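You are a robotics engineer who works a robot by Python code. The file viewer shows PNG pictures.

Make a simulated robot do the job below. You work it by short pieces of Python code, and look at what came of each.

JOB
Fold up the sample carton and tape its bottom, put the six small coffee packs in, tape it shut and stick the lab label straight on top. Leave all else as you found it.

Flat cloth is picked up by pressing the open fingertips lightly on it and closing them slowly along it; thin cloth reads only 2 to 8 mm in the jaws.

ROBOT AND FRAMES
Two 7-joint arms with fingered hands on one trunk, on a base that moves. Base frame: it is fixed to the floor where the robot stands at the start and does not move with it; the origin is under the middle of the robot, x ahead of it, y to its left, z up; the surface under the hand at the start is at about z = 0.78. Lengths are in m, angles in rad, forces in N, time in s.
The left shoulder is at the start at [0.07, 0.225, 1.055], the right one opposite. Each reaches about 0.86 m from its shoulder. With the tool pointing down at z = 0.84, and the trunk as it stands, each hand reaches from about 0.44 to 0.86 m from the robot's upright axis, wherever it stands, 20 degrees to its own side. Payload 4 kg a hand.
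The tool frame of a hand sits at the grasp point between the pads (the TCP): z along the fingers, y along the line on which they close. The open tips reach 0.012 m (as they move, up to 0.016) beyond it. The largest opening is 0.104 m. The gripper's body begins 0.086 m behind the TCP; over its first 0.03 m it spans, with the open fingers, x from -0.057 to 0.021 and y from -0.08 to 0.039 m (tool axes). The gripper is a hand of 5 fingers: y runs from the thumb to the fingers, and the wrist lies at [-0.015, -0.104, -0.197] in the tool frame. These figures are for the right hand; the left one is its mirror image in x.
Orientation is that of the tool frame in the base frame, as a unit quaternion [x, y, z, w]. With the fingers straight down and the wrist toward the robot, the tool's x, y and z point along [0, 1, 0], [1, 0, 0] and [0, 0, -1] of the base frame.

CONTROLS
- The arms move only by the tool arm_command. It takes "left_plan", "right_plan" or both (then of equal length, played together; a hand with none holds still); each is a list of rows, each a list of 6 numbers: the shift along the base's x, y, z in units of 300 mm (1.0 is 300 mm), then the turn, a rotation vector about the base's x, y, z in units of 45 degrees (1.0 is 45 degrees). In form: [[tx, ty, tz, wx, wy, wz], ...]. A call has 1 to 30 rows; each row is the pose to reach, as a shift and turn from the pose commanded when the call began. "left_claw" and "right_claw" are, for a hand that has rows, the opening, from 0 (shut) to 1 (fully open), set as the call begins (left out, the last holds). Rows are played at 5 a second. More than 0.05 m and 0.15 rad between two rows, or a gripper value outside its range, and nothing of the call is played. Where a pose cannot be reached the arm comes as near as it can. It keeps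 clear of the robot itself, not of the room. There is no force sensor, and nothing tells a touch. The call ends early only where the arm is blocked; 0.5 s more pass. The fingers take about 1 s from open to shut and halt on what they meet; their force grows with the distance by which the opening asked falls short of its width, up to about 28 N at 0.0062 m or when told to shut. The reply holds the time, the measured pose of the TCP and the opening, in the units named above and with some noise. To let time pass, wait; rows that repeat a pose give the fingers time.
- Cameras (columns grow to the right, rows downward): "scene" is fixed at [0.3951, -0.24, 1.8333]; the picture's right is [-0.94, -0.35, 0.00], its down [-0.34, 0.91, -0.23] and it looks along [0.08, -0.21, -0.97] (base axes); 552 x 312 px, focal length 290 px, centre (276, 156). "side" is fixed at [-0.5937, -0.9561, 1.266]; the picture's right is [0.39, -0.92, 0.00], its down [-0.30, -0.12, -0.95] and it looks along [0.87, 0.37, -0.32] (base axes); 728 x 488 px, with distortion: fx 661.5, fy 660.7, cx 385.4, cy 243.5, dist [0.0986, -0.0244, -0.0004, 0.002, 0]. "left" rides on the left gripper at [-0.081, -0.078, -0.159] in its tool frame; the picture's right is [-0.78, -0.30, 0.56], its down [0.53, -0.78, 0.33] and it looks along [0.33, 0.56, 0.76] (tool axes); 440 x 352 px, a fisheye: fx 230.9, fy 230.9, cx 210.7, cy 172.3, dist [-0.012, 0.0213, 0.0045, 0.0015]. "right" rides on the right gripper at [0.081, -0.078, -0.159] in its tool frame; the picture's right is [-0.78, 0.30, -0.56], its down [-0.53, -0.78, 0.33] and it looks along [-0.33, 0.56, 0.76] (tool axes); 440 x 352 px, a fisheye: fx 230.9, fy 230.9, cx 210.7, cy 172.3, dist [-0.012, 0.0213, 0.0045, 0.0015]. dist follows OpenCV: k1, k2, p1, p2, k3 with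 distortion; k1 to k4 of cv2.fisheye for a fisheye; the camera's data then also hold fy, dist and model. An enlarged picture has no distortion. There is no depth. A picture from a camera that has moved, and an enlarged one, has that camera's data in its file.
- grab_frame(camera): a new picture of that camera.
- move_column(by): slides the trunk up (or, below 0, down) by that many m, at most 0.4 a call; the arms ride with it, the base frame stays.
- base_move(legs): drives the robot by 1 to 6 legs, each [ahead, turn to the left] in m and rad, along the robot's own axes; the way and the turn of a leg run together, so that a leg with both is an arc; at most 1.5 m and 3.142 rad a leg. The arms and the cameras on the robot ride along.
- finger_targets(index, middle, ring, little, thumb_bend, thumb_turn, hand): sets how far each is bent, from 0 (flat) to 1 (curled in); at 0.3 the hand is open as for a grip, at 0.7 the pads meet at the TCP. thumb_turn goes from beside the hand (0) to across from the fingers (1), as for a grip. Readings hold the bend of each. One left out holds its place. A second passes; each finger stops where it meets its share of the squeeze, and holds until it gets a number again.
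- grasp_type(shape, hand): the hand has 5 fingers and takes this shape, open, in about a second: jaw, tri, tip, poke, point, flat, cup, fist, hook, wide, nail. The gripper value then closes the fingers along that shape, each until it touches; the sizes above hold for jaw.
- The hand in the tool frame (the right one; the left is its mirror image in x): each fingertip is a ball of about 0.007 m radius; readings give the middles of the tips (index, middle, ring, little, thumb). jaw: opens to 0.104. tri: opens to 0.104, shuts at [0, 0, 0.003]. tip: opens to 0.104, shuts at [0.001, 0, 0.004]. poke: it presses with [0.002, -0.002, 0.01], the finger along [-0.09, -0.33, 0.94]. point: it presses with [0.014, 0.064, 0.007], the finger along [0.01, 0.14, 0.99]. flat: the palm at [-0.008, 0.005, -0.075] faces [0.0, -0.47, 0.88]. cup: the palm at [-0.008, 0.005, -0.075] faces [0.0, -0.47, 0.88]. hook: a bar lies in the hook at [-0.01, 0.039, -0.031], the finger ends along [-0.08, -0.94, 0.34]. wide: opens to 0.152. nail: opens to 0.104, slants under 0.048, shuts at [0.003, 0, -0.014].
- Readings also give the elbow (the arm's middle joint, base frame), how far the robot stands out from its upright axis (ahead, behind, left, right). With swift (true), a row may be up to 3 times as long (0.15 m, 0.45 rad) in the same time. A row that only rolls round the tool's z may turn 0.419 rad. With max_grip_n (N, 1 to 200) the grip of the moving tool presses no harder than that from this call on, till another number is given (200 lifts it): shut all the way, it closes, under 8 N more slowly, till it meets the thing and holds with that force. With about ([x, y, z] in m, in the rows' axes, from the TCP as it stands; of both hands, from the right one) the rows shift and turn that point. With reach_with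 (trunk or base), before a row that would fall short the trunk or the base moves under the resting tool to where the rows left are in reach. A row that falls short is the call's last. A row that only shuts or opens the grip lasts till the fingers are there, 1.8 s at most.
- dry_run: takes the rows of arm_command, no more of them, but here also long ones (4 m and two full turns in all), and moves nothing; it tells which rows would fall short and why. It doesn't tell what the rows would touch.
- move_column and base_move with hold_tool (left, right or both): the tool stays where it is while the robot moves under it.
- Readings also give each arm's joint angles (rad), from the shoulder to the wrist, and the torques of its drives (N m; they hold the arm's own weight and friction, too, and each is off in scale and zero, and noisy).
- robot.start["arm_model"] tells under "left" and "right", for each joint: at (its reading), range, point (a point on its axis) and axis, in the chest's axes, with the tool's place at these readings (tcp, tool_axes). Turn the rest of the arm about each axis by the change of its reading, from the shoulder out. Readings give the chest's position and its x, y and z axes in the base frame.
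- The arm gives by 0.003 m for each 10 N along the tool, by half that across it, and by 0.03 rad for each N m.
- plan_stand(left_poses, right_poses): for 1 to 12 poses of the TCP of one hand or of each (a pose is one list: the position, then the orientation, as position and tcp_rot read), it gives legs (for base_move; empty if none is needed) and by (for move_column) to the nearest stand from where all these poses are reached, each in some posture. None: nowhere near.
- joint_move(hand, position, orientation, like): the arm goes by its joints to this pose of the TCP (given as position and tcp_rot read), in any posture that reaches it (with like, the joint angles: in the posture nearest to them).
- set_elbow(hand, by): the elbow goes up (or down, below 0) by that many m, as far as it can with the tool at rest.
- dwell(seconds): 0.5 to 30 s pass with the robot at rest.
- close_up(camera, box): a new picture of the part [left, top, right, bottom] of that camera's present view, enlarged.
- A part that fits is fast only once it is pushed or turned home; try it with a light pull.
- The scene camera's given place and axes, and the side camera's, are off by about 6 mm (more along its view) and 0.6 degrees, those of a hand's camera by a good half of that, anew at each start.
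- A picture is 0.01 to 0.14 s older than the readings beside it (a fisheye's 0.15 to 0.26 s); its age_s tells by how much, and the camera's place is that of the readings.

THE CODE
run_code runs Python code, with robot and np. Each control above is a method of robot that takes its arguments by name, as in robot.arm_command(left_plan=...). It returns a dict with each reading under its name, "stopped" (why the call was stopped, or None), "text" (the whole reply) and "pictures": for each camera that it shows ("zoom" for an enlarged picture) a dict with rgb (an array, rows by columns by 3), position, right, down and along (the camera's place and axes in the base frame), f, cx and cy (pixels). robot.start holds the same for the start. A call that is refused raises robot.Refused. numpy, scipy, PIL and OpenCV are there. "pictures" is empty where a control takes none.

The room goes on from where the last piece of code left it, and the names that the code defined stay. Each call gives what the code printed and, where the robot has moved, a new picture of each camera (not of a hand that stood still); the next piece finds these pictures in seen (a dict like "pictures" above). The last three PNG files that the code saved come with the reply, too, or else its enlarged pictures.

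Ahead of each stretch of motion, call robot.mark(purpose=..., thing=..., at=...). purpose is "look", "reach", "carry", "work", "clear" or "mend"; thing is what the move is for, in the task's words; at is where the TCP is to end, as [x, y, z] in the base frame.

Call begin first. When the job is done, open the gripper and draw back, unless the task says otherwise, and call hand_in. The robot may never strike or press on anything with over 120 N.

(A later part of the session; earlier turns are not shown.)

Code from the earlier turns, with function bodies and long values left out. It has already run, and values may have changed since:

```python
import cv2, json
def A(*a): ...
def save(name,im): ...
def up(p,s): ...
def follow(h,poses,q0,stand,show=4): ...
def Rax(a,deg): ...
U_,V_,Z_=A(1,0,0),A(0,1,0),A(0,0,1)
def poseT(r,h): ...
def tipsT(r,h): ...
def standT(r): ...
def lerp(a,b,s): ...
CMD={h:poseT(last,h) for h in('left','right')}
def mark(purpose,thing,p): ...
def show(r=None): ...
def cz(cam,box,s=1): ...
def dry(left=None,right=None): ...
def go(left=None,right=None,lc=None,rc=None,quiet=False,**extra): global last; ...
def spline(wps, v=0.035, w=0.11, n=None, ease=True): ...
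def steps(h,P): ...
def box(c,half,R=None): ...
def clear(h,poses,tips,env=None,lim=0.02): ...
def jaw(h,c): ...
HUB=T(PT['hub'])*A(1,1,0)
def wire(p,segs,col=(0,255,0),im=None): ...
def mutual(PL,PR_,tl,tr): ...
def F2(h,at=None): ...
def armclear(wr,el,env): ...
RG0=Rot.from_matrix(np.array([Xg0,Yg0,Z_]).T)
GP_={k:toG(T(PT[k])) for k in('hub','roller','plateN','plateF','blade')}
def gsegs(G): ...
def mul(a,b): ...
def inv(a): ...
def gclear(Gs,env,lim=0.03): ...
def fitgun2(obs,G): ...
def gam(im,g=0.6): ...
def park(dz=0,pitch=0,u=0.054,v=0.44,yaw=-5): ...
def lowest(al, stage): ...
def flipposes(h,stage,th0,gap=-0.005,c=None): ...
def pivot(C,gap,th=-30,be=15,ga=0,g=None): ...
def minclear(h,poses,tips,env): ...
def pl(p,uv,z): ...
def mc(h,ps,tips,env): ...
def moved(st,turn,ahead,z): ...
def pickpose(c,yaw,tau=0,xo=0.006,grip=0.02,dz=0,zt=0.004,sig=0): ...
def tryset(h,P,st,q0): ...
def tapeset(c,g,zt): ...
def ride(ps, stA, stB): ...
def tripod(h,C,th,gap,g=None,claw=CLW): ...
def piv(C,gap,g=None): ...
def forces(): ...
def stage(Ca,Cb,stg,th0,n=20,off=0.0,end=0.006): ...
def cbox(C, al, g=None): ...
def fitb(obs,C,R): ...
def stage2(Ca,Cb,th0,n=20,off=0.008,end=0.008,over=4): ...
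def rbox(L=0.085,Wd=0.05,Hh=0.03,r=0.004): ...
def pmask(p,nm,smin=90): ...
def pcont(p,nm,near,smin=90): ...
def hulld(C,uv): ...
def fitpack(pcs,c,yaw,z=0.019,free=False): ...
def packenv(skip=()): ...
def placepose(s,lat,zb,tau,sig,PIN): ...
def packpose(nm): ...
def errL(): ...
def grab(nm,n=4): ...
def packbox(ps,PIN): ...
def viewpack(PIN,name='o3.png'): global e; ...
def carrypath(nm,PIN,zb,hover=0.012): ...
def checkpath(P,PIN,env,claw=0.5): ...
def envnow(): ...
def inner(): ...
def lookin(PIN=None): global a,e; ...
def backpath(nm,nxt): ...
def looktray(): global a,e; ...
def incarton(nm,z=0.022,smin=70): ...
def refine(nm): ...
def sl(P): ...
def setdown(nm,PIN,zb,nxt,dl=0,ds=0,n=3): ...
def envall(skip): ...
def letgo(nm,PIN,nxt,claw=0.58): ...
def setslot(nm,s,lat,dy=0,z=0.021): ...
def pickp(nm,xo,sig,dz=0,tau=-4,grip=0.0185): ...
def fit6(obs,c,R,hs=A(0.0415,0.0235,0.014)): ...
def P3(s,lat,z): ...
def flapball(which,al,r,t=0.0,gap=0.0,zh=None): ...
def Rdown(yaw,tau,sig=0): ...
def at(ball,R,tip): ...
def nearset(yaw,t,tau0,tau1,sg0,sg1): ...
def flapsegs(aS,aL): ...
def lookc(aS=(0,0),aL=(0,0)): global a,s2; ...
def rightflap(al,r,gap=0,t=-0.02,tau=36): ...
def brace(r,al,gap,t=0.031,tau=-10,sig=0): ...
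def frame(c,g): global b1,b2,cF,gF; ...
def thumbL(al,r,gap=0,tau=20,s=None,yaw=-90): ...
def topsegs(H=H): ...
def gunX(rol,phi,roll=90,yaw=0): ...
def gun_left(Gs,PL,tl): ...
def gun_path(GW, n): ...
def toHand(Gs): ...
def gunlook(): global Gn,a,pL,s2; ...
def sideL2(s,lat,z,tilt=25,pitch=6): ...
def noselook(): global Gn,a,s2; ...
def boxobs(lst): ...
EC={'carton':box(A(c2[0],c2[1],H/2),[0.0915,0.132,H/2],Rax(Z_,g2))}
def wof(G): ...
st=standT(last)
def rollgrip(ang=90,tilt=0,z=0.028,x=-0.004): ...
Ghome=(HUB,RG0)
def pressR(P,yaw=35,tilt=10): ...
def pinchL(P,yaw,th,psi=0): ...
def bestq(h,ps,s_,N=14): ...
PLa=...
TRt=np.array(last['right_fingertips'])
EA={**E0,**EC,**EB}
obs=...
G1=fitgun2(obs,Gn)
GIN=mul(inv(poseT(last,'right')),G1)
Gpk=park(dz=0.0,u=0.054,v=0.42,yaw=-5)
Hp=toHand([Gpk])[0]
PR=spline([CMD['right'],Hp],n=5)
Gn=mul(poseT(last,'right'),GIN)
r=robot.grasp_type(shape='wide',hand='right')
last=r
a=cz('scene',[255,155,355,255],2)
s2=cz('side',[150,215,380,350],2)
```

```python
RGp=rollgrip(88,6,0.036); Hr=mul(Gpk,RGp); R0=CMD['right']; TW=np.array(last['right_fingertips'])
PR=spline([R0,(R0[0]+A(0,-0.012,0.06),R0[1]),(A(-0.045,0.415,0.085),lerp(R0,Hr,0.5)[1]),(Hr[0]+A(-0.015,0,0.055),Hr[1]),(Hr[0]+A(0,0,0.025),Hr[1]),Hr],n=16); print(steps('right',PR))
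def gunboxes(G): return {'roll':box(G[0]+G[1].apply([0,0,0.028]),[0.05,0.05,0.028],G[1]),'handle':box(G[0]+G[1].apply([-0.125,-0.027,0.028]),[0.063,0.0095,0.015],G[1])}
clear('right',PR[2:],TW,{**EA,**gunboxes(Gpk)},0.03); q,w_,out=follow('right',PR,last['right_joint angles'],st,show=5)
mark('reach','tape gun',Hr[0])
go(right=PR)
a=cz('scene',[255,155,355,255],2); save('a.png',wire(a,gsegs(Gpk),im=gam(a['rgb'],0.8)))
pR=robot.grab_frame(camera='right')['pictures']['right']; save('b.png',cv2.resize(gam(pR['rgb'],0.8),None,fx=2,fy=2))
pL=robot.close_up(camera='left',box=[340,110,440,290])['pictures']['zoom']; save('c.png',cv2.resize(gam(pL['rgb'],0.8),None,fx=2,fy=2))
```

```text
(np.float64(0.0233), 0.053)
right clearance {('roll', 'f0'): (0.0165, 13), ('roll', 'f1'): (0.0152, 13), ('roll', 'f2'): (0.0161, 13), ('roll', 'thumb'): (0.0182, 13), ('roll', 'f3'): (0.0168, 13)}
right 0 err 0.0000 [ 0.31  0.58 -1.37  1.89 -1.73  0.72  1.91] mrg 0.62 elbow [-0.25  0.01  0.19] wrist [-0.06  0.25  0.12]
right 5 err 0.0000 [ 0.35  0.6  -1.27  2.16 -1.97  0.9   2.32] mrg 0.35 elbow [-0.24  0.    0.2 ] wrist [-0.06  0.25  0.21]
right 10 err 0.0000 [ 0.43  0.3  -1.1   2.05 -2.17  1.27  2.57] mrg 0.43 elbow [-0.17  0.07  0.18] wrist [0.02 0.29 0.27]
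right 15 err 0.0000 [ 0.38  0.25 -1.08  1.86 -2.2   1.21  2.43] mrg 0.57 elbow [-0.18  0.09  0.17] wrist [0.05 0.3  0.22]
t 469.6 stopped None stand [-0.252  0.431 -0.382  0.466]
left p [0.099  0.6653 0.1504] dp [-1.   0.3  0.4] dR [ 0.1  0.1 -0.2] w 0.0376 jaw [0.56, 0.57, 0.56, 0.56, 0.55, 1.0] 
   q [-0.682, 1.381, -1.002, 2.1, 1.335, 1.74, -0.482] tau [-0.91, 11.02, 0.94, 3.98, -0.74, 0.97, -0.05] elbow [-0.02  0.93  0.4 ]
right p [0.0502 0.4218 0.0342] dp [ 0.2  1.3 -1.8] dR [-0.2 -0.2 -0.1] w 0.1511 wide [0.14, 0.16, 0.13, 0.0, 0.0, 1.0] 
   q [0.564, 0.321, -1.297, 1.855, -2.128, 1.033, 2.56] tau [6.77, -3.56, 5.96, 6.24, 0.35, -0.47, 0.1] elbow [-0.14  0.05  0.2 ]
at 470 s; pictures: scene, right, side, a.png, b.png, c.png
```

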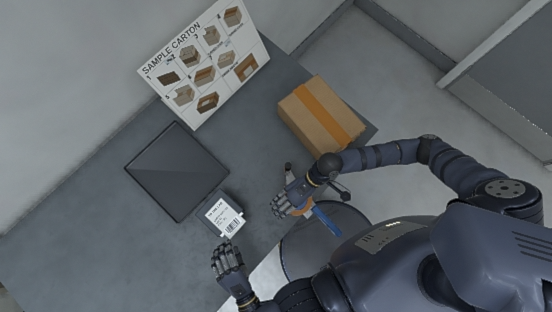

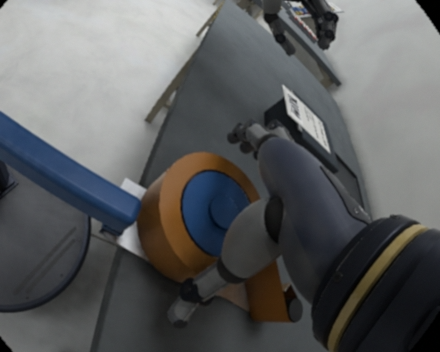

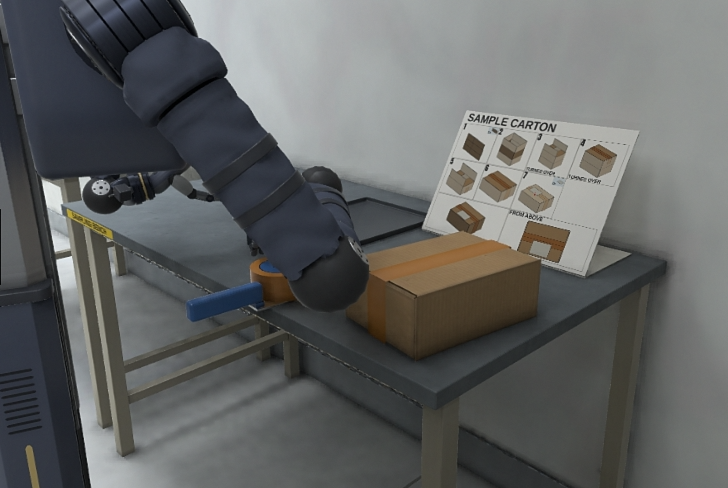

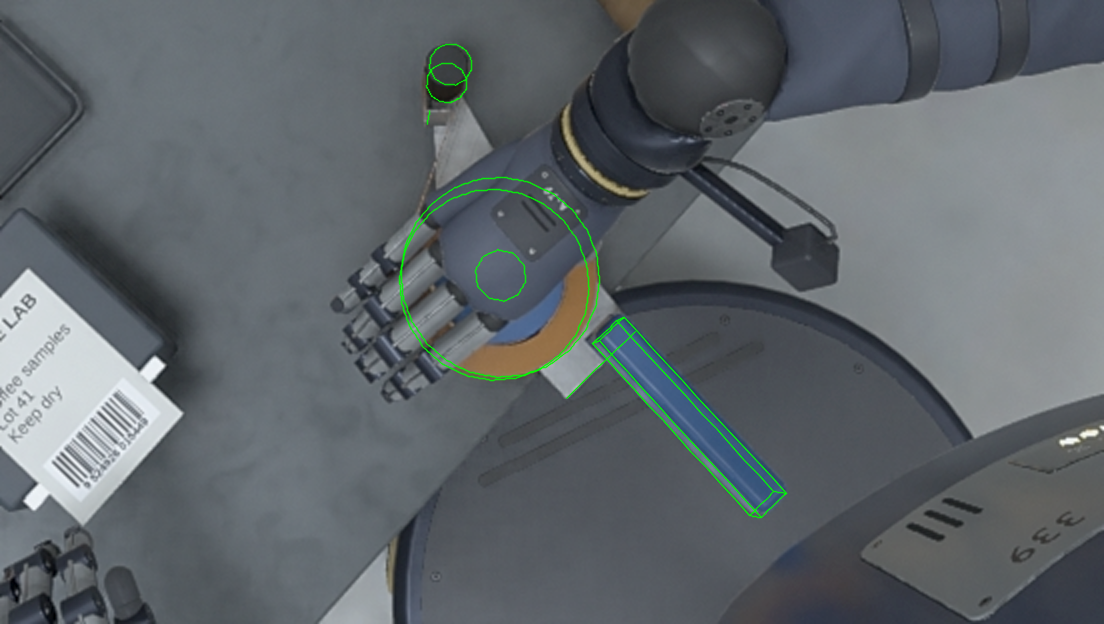

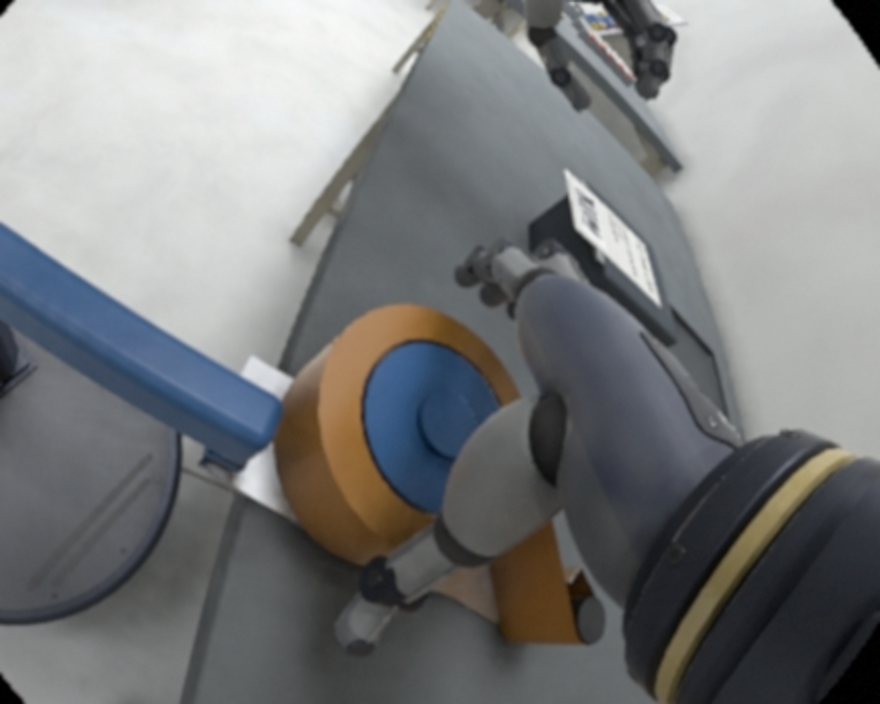

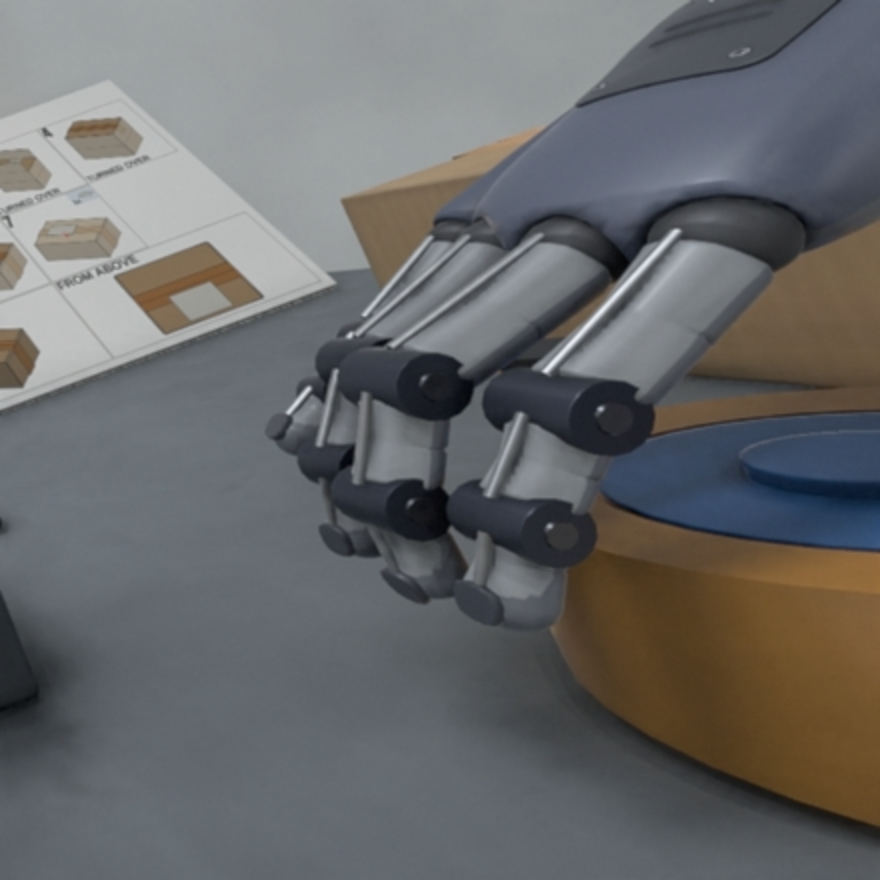

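```python
Hr2=(Hr[0]+A(0,0,-0.004),Hr[1])
go(right=[Hr2,Hr2,Hr2,Hr2],rc=0.55); print(last['right_fingertips']); print(tipsT(last,'right').round(3))
a=cz('scene',[255,155,355,255],2); save('a.png',wire(a,gsegs(Gpk),im=gam(a['rgb'],0.8)))
pR=robot.grab_frame(camera='right')['pictures']['right']; save('b.png',cv2.resize(gam(pR['rgb'],0.8),None,fx=2,fy=2))
pL=robot.close_up(camera='left',box=[340,130,440,290])['pictures']['zoom']; save('c.png',cv2.resize(gam(pL['rgb'],0.8),None,fx=2,fy=2))
```

```text
t 470.8 stopped None stand [-0.253  0.431 -0.382  0.466]
left p [0.0989 0.6653 0.1504] dp [-1.1  0.3  0.4] dR [ 0.1  0.1 -0.2] w 0.0376 jaw [0.56, 0.57, 0.56, 0.56, 0.55, 1.0] 
   q [-0.682, 1.381, -1.002, 2.1, 1.335, 1.74, -0.482] tau [-0.93, 10.73, 0.89, 3.16, -0.73, 1.0, -0.05] elbow [-0.02  0.93  0.4 ]
right p [0.05   0.4216 0.0314] dp [-0.1  1.1 -0.6] dR [ 0.1 -0.3 -0.1] w 0.1196 wide [0.31, 0.32, 0.33, 0.34, 0.0, 1.0] 
   q [0.56, 0.319, -1.297, 1.848, -2.126, 1.028, 2.553] tau [6.68, -0.96, 5.06, 4.27, -0.08, 0.02, -0.08] elbow [-0.14  0.05  0.2 ]
[[0.006, 0.0601, 0.0023], [-0.0109, 0.056, 0.0041], [-0.0266, 0.0558, -0.0003], [-0.0432, 0.0532, -0.0166], [0.0011, -0.0738, -0.0064]]
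[[0.051 0.482 0.035]
 [0.068 0.476 0.033]
 [0.083 0.473 0.038]
 [0.099 0.467 0.054]
 [0.04  0.348 0.03 ]]
at 471 s; pictures: scene, right, side, a.png, b.png, c.png
```

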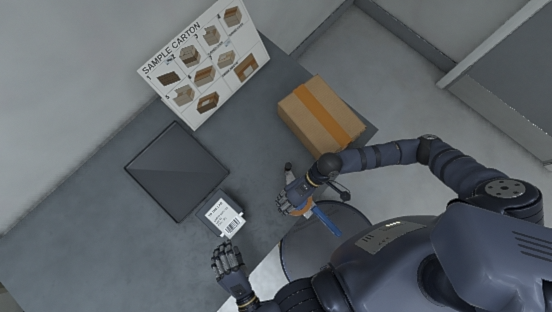

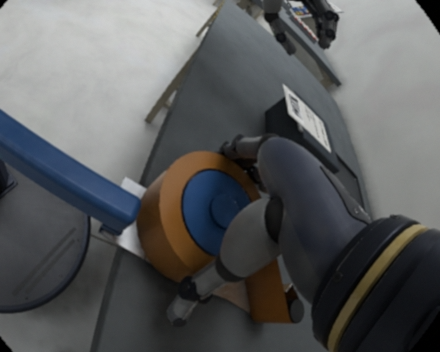

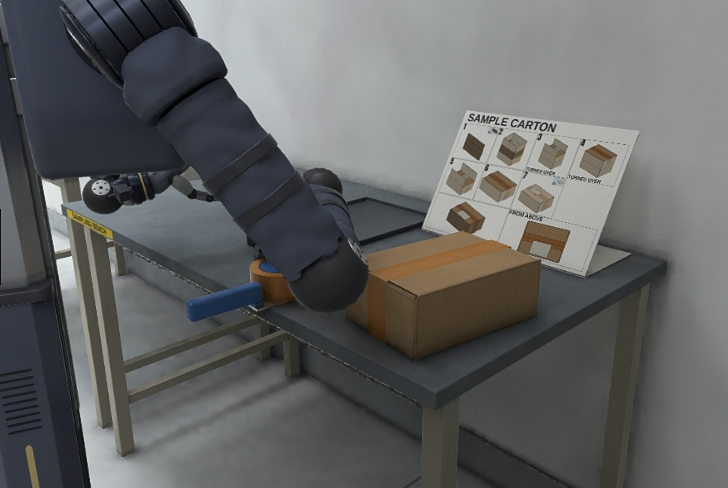

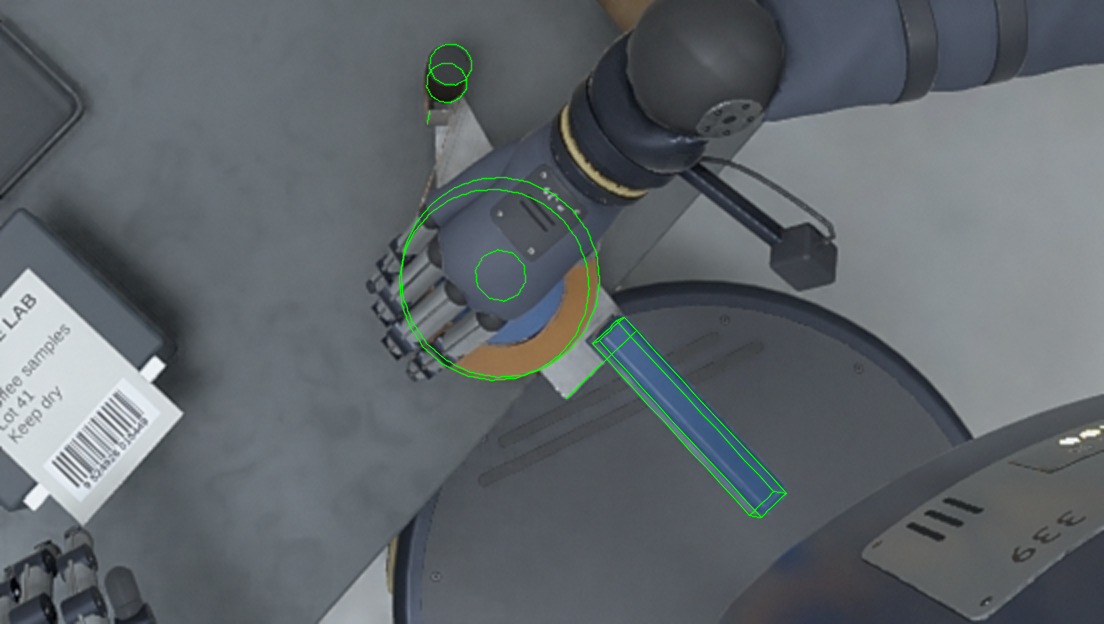

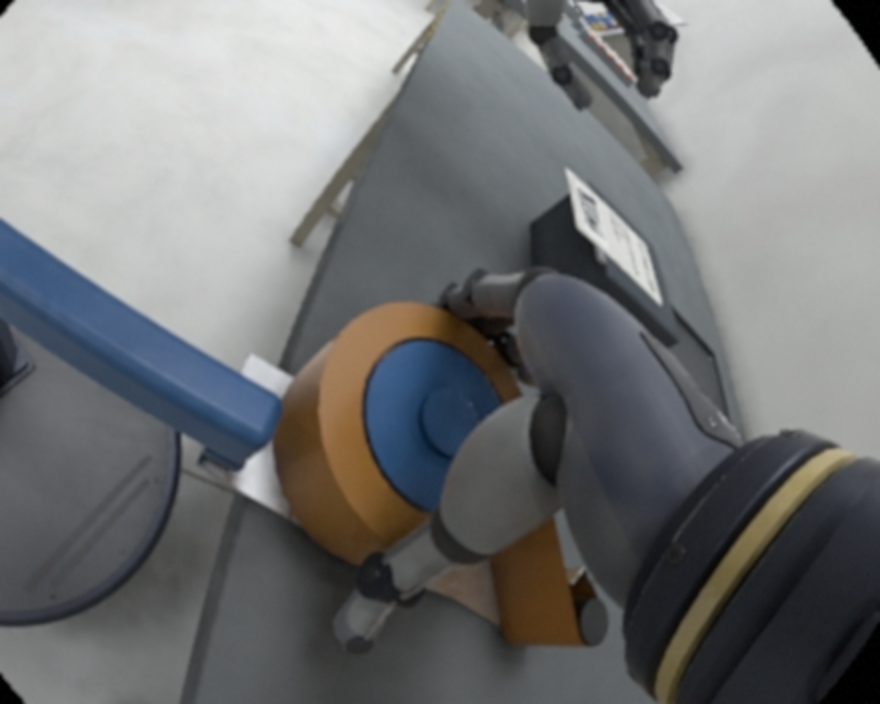

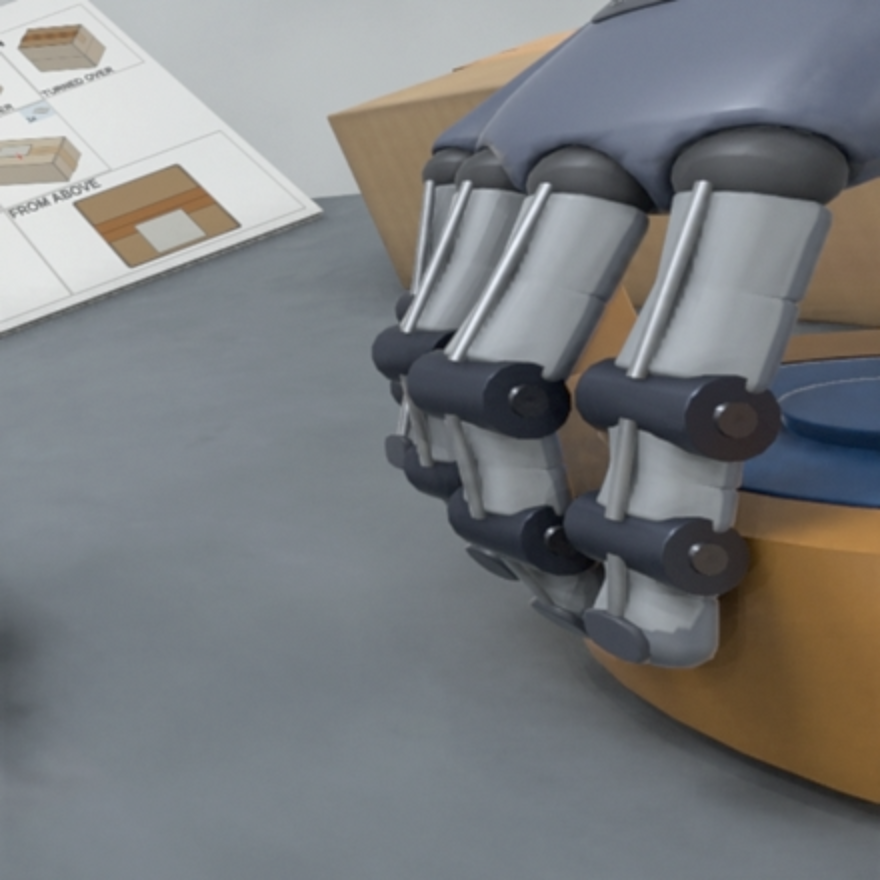

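```python
GRL=mul(inv(poseT(last,'right')),Gpk); R0=CMD['right']
PR=spline([R0,(R0[0]+A(0.003,0,0.011),R0[1]),(R0[0]+A(0.04,0,0.014),R0[1])],n=6)
mark('carry','tape gun',mul(Ghome,RGp)[0])
go(right=PR); print(last['right_fingertips'])
Gn=mul(poseT(last,'right'),GRL)
a=cz('scene',[245,145,345,245],2); save('a.png',wire(a,gsegs(Gn),im=gam(a['rgb'],0.8)))
s2=cz('side',[180,215,390,345],2); save('b.png',wire(s2,gsegs(Gn),im=gam(s2['rgb'],0.8)))
pL=robot.close_up(camera='left',box=[310,130,440,290])['pictures']['zoom']; save('c.png',cv2.resize(gam(pL['rgb'],0.8),None,fx=2,fy=2))
```

```text
t 472.9 stopped None stand [-0.252  0.431 -0.382  0.466]
left p [0.0994 0.6653 0.1503] dp [-0.6  0.3  0.3] dR [ 0.1  0.1 -0.2] w 0.0376 jaw [0.56, 0.57, 0.56, 0.56, 0.55, 1.0] 
   q [-0.682, 1.381, -1.002, 2.1, 1.335, 1.74, -0.482] tau [-0.96, 10.7, 0.76, 3.69, -0.72, 0.95, -0.04] elbow [-0.02  0.93  0.4 ]
right p [0.0911 0.4212 0.0439] dp [ 1.1  0.7 -2.1] dR [-0.  -0.4  0. ] w 0.1065 wide [0.31, 0.33, 0.37, 0.41, 0.36, 0.96] 
   q [0.627, 0.258, -1.257, 1.747, -2.047, 1.059, 2.501] tau [8.36, -5.21, 7.82, 7.28, 0.75, -0.69, 0.19] elbow [-0.11  0.06  0.21]
[[0.0078, 0.0588, 0.0027], [-0.0119, 0.055, 0.0053], [-0.0268, 0.05, 0.0005], [-0.0421, 0.0461, -0.0139], [0.0021, -0.0636, -0.0007]]
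at 473 s; pictures: scene, right, side, a.png, b.png, c.png
```

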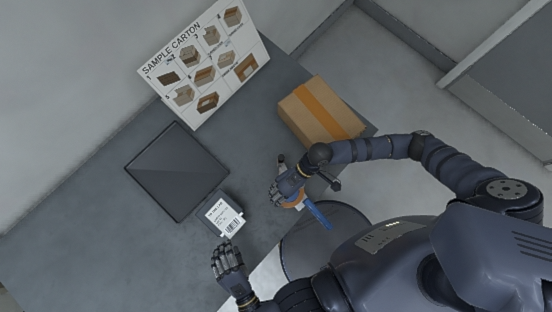

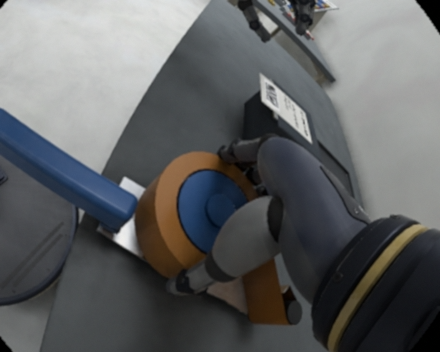

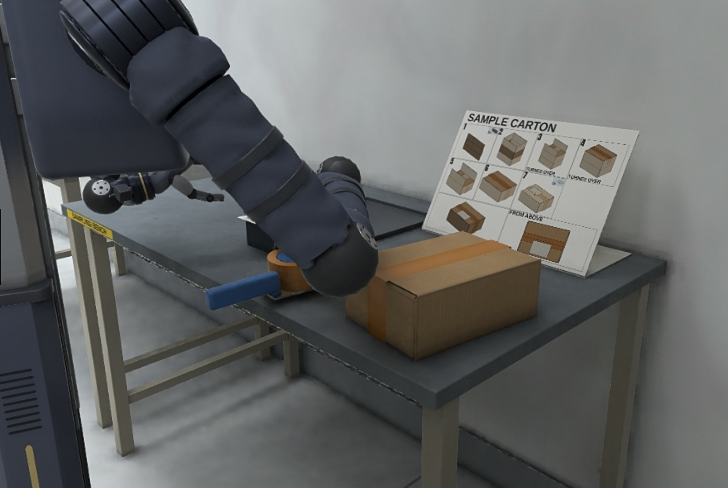

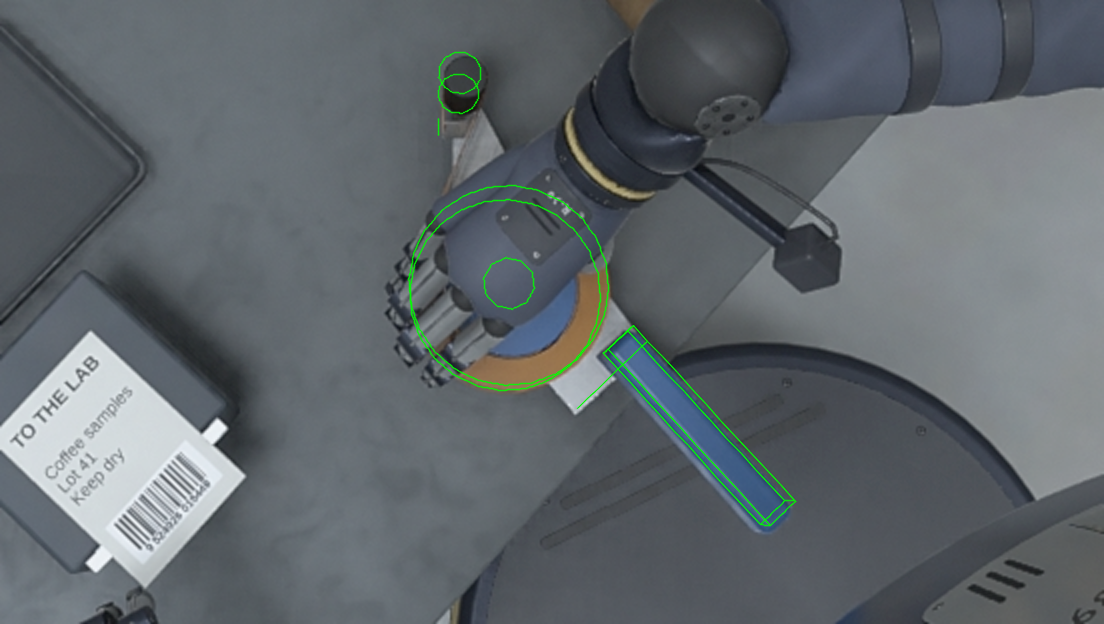

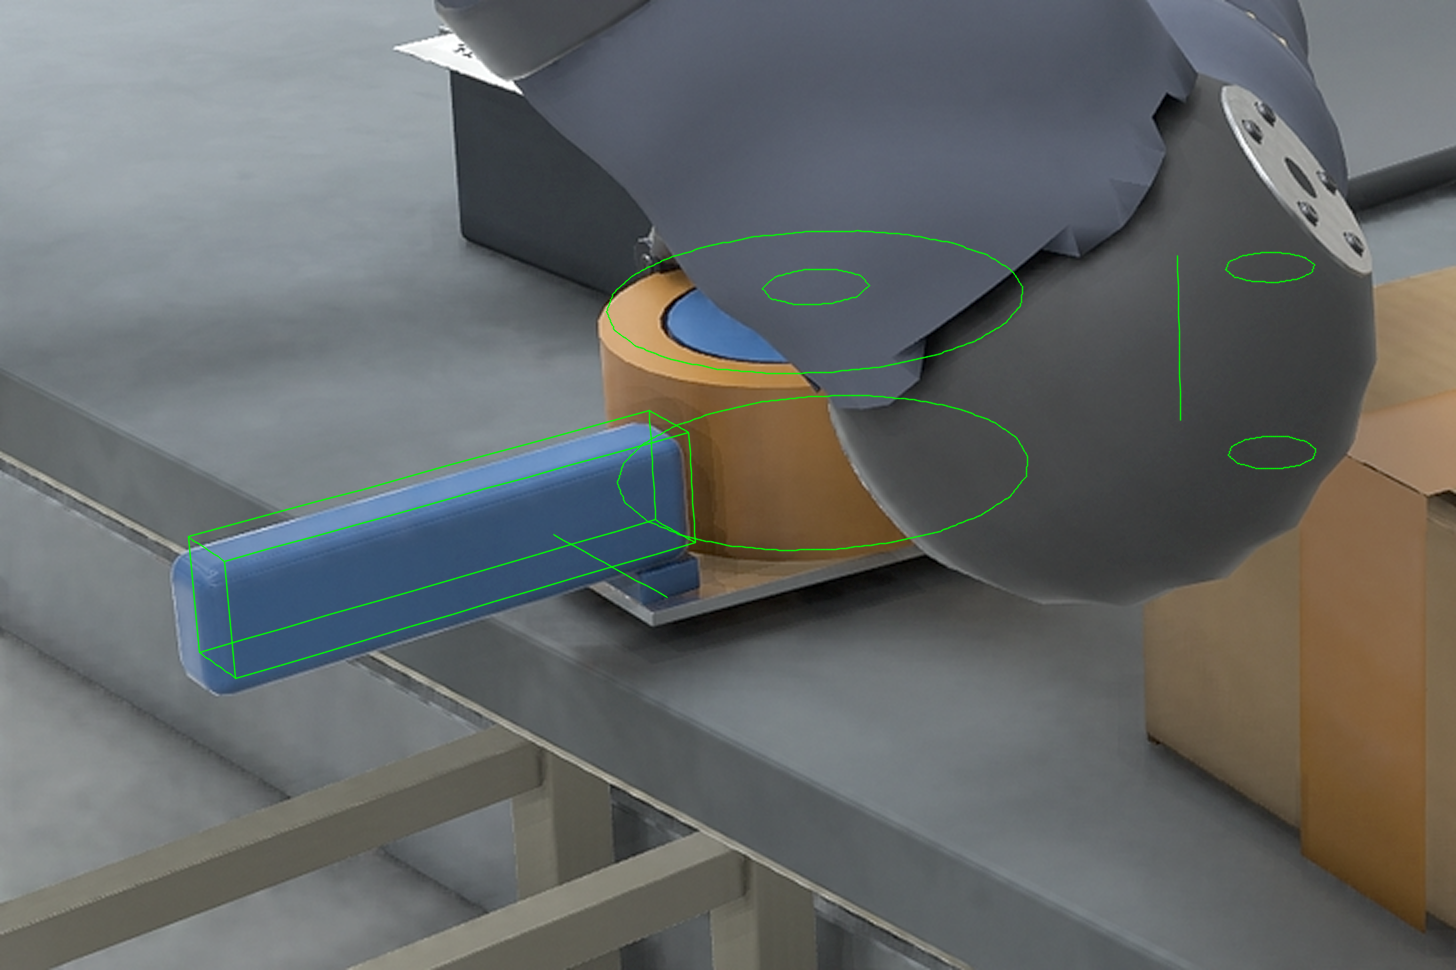

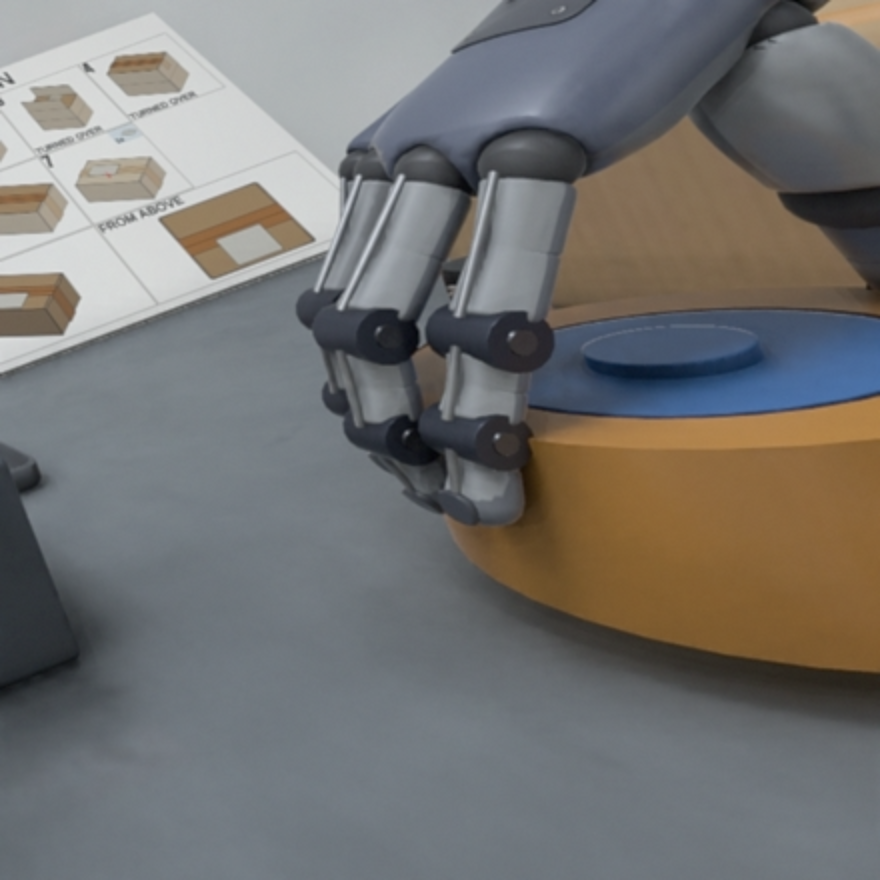

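```python
GRL=mul(inv(poseT(last,'right')),(Gn[0]+A(-0.002,0,-0.003),Rax(Z_,-1)*Gn[1]))
Gh=(HUB+A(0.005,0.002,0),RG0); TW=np.array(last['right_fingertips'])
Gc=mul(CMD['right'],GRL)
GWp=[Gc,(A(0.25,0.395,0.025),Rax(Z_,-27)),(A(0.385,0.32,0.025),Rax(Z_,-60)),(Gh[0]+A(0,0.012,0.018),Rax(Z_,3)*Gh[1]),(Gh[0]+A(0,0,0.001),Gh[1])]
Gs=spline(GWp,n=24); PR=[mul(g,inv(GRL)) for g in Gs]; print(steps('right',PR))
EA2=dict(EA); EA2.pop('table'); gclear(Gs,EA2,0.05); clear('right',PR,TW,EA2,0.04)
TO=TW.copy(); TO[:4,1]+=0.012; TO[4,1]-=0.012; clear('right',PR[-1:],TO,EA2,0.04)
q,w_,out=follow('right',PR,last['right_joint angles'],standT(last),show=4); print([armclear(o[2][5],o[2][3],EC) for o in out[::4]])
dry(right=PR); print('camera',PR[-1][0]+PR[-1][1].apply([0.081,-0.078,-0.159]),sl(PR[-1][0]+PR[-1][1].apply([0.081,-0.078,-0.159])))
```

```text
(np.float64(0.0213), 0.075)
gun clearance {'carton': (0.0291, 12), 'card': (0.0311, 23)}
right clearance {('carton', 'thumb'): (0.016, 22), ('card', 'f1'): (0.0331, 23), ('carton', 'wrist'): (0.0267, 23), ('card', 'f0'): (0.0339, 23), ('card', 'f2'): (0.0382, 23), ('carton', 'palm'): (0.0369, 23)}
right clearance {('card', 'f0'): (0.0243, 0), ('card', 'f1'): (0.0235, 0), ('card', 'f2'): (0.0286, 0), ('card', 'f3'): (0.0384, 0), ('carton', 'palm'): (0.0369, 0), ('carton', 'thumb'): (0.0111, 0), ('carton', 'wrist'): (0.0267, 0)}
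right 0 err 0.0000 [ 0.63  0.24 -1.23  1.72 -2.05  1.07  2.5 ] mrg 0.50 elbow [-0.11  0.07  0.21] wrist [0.1  0.29 0.23]
right 4 err 0.0000 [ 0.66  0.14 -1.13  1.55 -2.08  1.07  2.53] mrg 0.47 elbow [-0.09  0.09  0.21] wrist [0.15 0.29 0.24]
right 8 err 0.0000 [ 0.73  0.04 -1.05  1.32 -2.13  1.02  2.58] mrg 0.42 elbow [-0.06  0.11  0.23] wrist [0.2  0.28 0.24]
right 12 err 0.0000 [ 0.8  -0.06 -0.97  1.08 -2.27  0.91  2.75] mrg 0.26 elbow [-0.03  0.14  0.24] wrist [0.25 0.27 0.24]
right 16 err 0.0000 [ 0.86 -0.13 -0.88  0.85 -2.44  0.82  2.93] mrg 0.07 elbow [-0.01  0.16  0.26] wrist [0.28 0.25 0.24]
right 20 err 0.0016 [ 0.89 -0.19 -0.64  0.66 -2.66  0.76  2.98] mrg 0.02 elbow [-0.    0.17  0.28] wrist [0.3  0.21 0.24]
right 23 err 0.0122 [ 0.88 -0.23 -0.46  0.56 -2.82  0.7   2.98] mrg 0.02 elbow [-0.    0.18  0.28] wrist [0.3  0.19 0.22]
[(0.08, 'carton'), (0.079, 'carton'), (0.083, 'carton'), (0.093, 'carton'), (0.1, 'carton'), (0.094, 'carton')]
every row is in reach
right fingertips at the last pose, as now bent (base frame): [[0.692, -0.68, 0.819], [0.684, -0.697, 0.816], [0.674, -0.711, 0.82], [0.665, -0.724, 0.834], [0.572, -0.655, 0.808]]
camera [0.32   0.2918 0.1848] (0.111, 0.1597)
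at 473 s; pictures: scene, side
```

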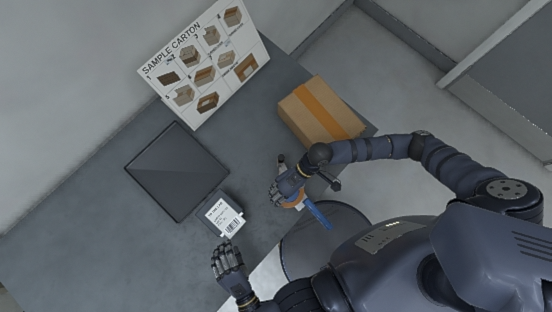

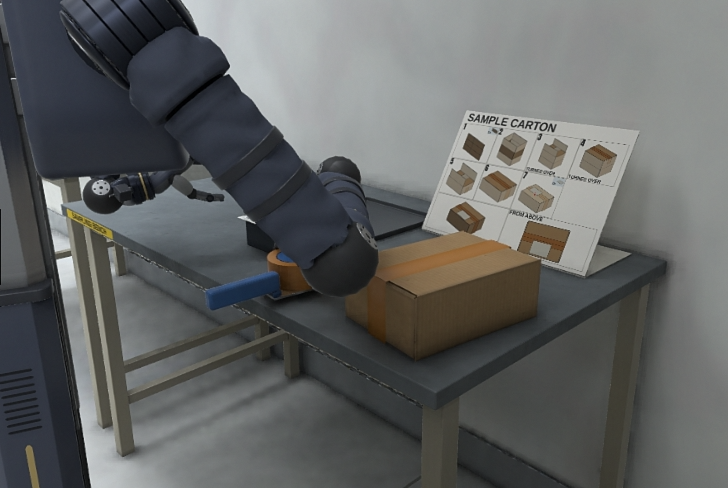

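```python
mark('carry','tape gun',PR[-1][0])
go(right=PR); print(last['right_fingertips'])
a=cz('scene',[215,50,325,160],2); save('a.png',wire(a,gsegs(Ghome),im=gam(a['rgb'],0.8)))
pR=robot.grab_frame(camera='right')['pictures']['right']; save('b.png',cv2.resize(gam(pR['rgb'],0.8),None,fx=2,fy=2))
pL=robot.close_up(camera='left',box=[310,110,440,260])['pictures']['zoom']; save('c.png',cv2.resize(gam(pL['rgb'],0.8),None,fx=2,fy=2)); print(F2('right'))
```

```text
t 478.1 stopped None stand [-0.251  0.431 -0.382  0.465]
left p [0.0995 0.6652 0.1502] dp [-0.5  0.2  0.2] dR [ 0.1  0.1 -0.2] w 0.0376 jaw [0.56, 0.57, 0.56, 0.56, 0.55, 1.0] 
   q [-0.684, 1.384, -1.002, 2.103, 1.337, 1.742, -0.483] tau [-0.54, 10.72, 0.96, 3.31, -0.78, 0.96, -0.05] elbow [-0.02  0.93  0.4 ]
right p [0.4249 0.2231 0.0354] dp [-0.  -0.7  0. ] dR [0.2 0.  0.1] w 0.0984 wide [0.3, 0.32, 0.36, 0.4, 0.35, 0.96] 
   q [0.878, -0.222, -0.48, 0.581, -2.831, 0.709, 3.026] tau [15.06, -7.56, 1.48, 8.48, 0.07, -0.85, 0.14] elbow [-0.    0.17  0.27]
[[0.0069, 0.0609, 0.0011], [-0.0101, 0.0561, 0.004], [-0.0267, 0.0521, 0.0014], [-0.0437, 0.0485, -0.0142], [0.0031, -0.0622, -0.0006]]
(array([-2.8, -0.1,  4.3]), array([1.9, 0.8, 2.3]))
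at 478 s; pictures: scene, right, side, a.png, b.png, c.png
```

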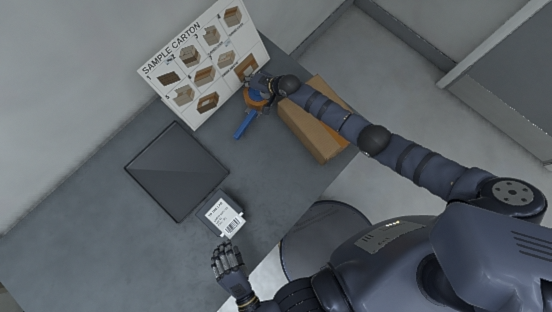

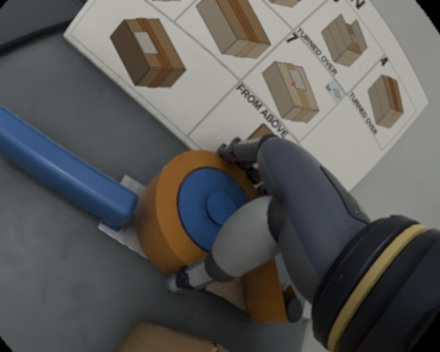

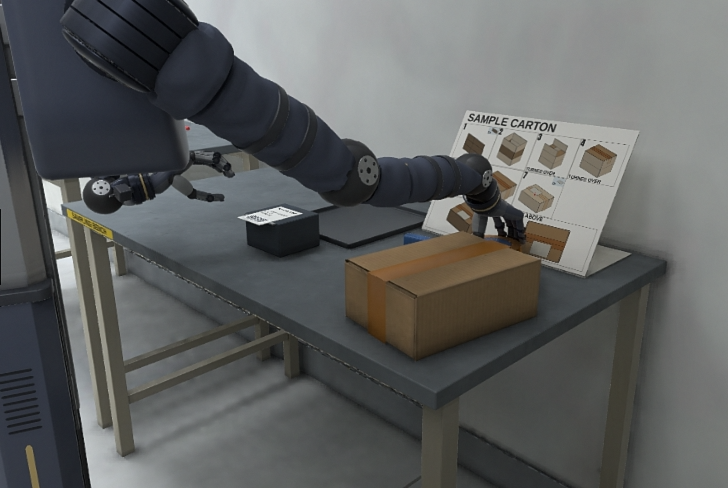

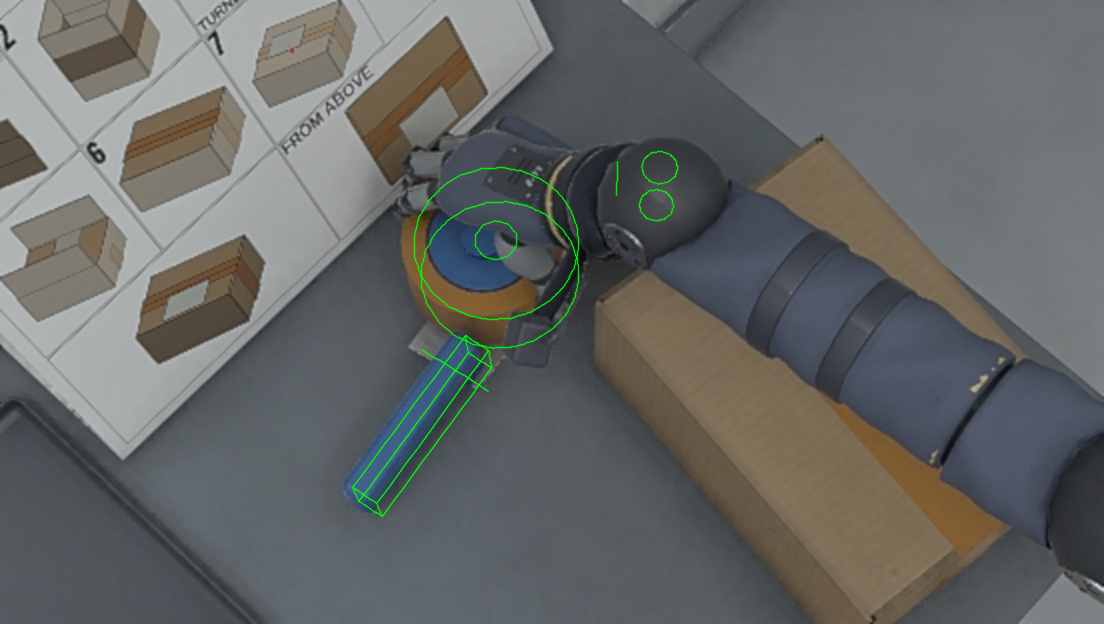

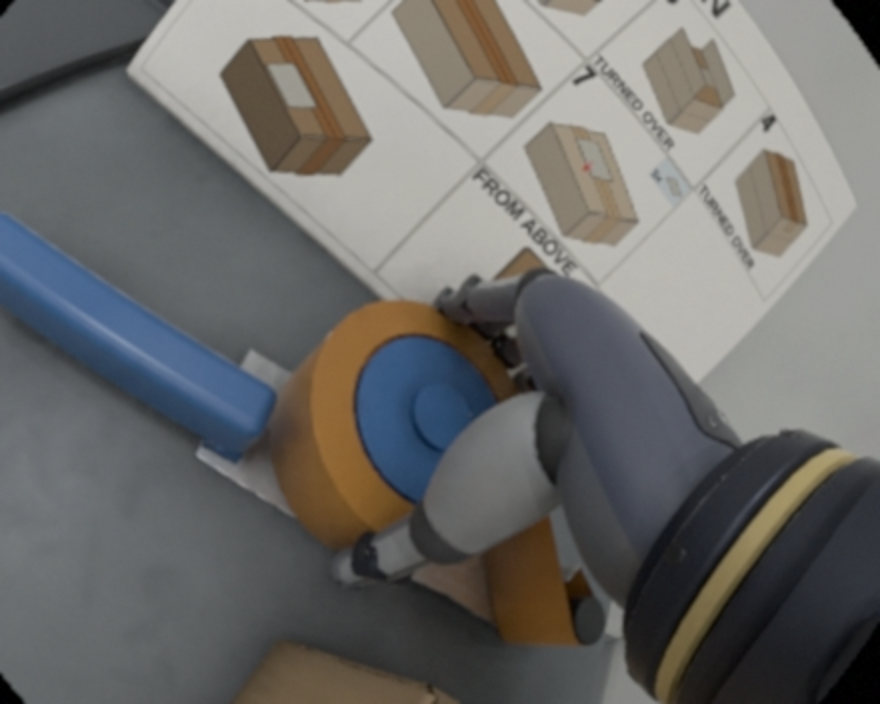

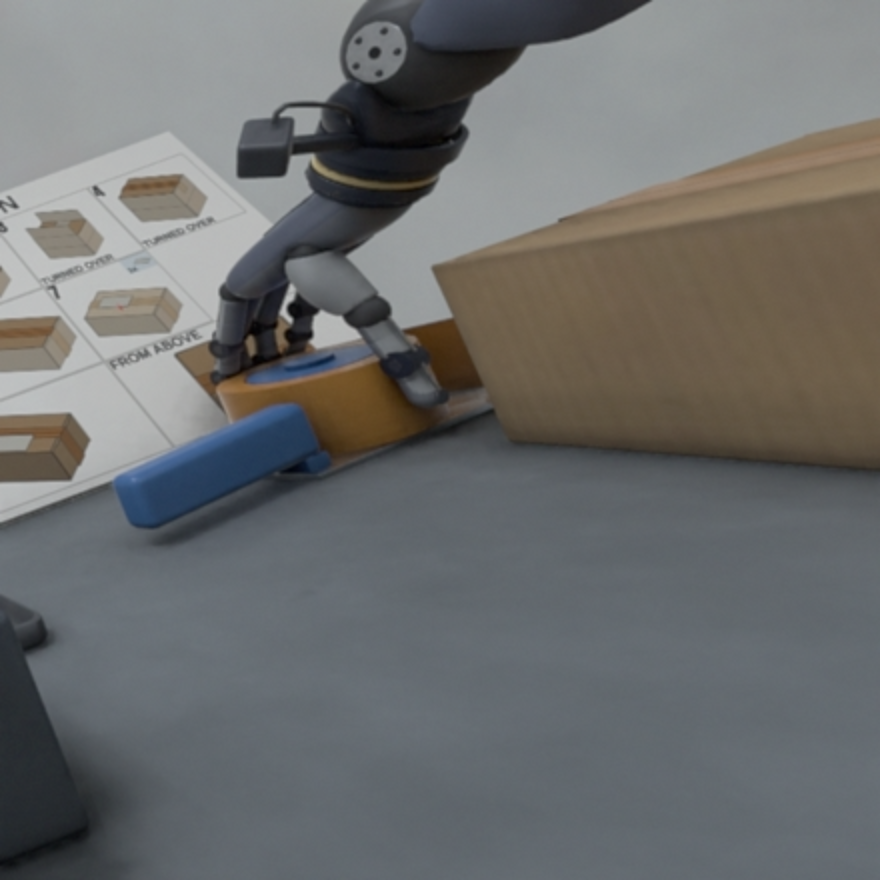

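```python
pL=robot.close_up(camera='left',box=[215,215,335,305])['pictures']['zoom']; pL=up(pL,2); save('a.png',gam(pL['rgb'],0.8))
a=cz('scene',[192,186,256,246],2); save('b.png',gam(a['rgb'],0.9))
s2=cz('side',[230,195,330,262],2); save('c.png',gam(s2['rgb'],0.9))
```

```text
at 478 s; pictures: a.png, b.png, c.png
```

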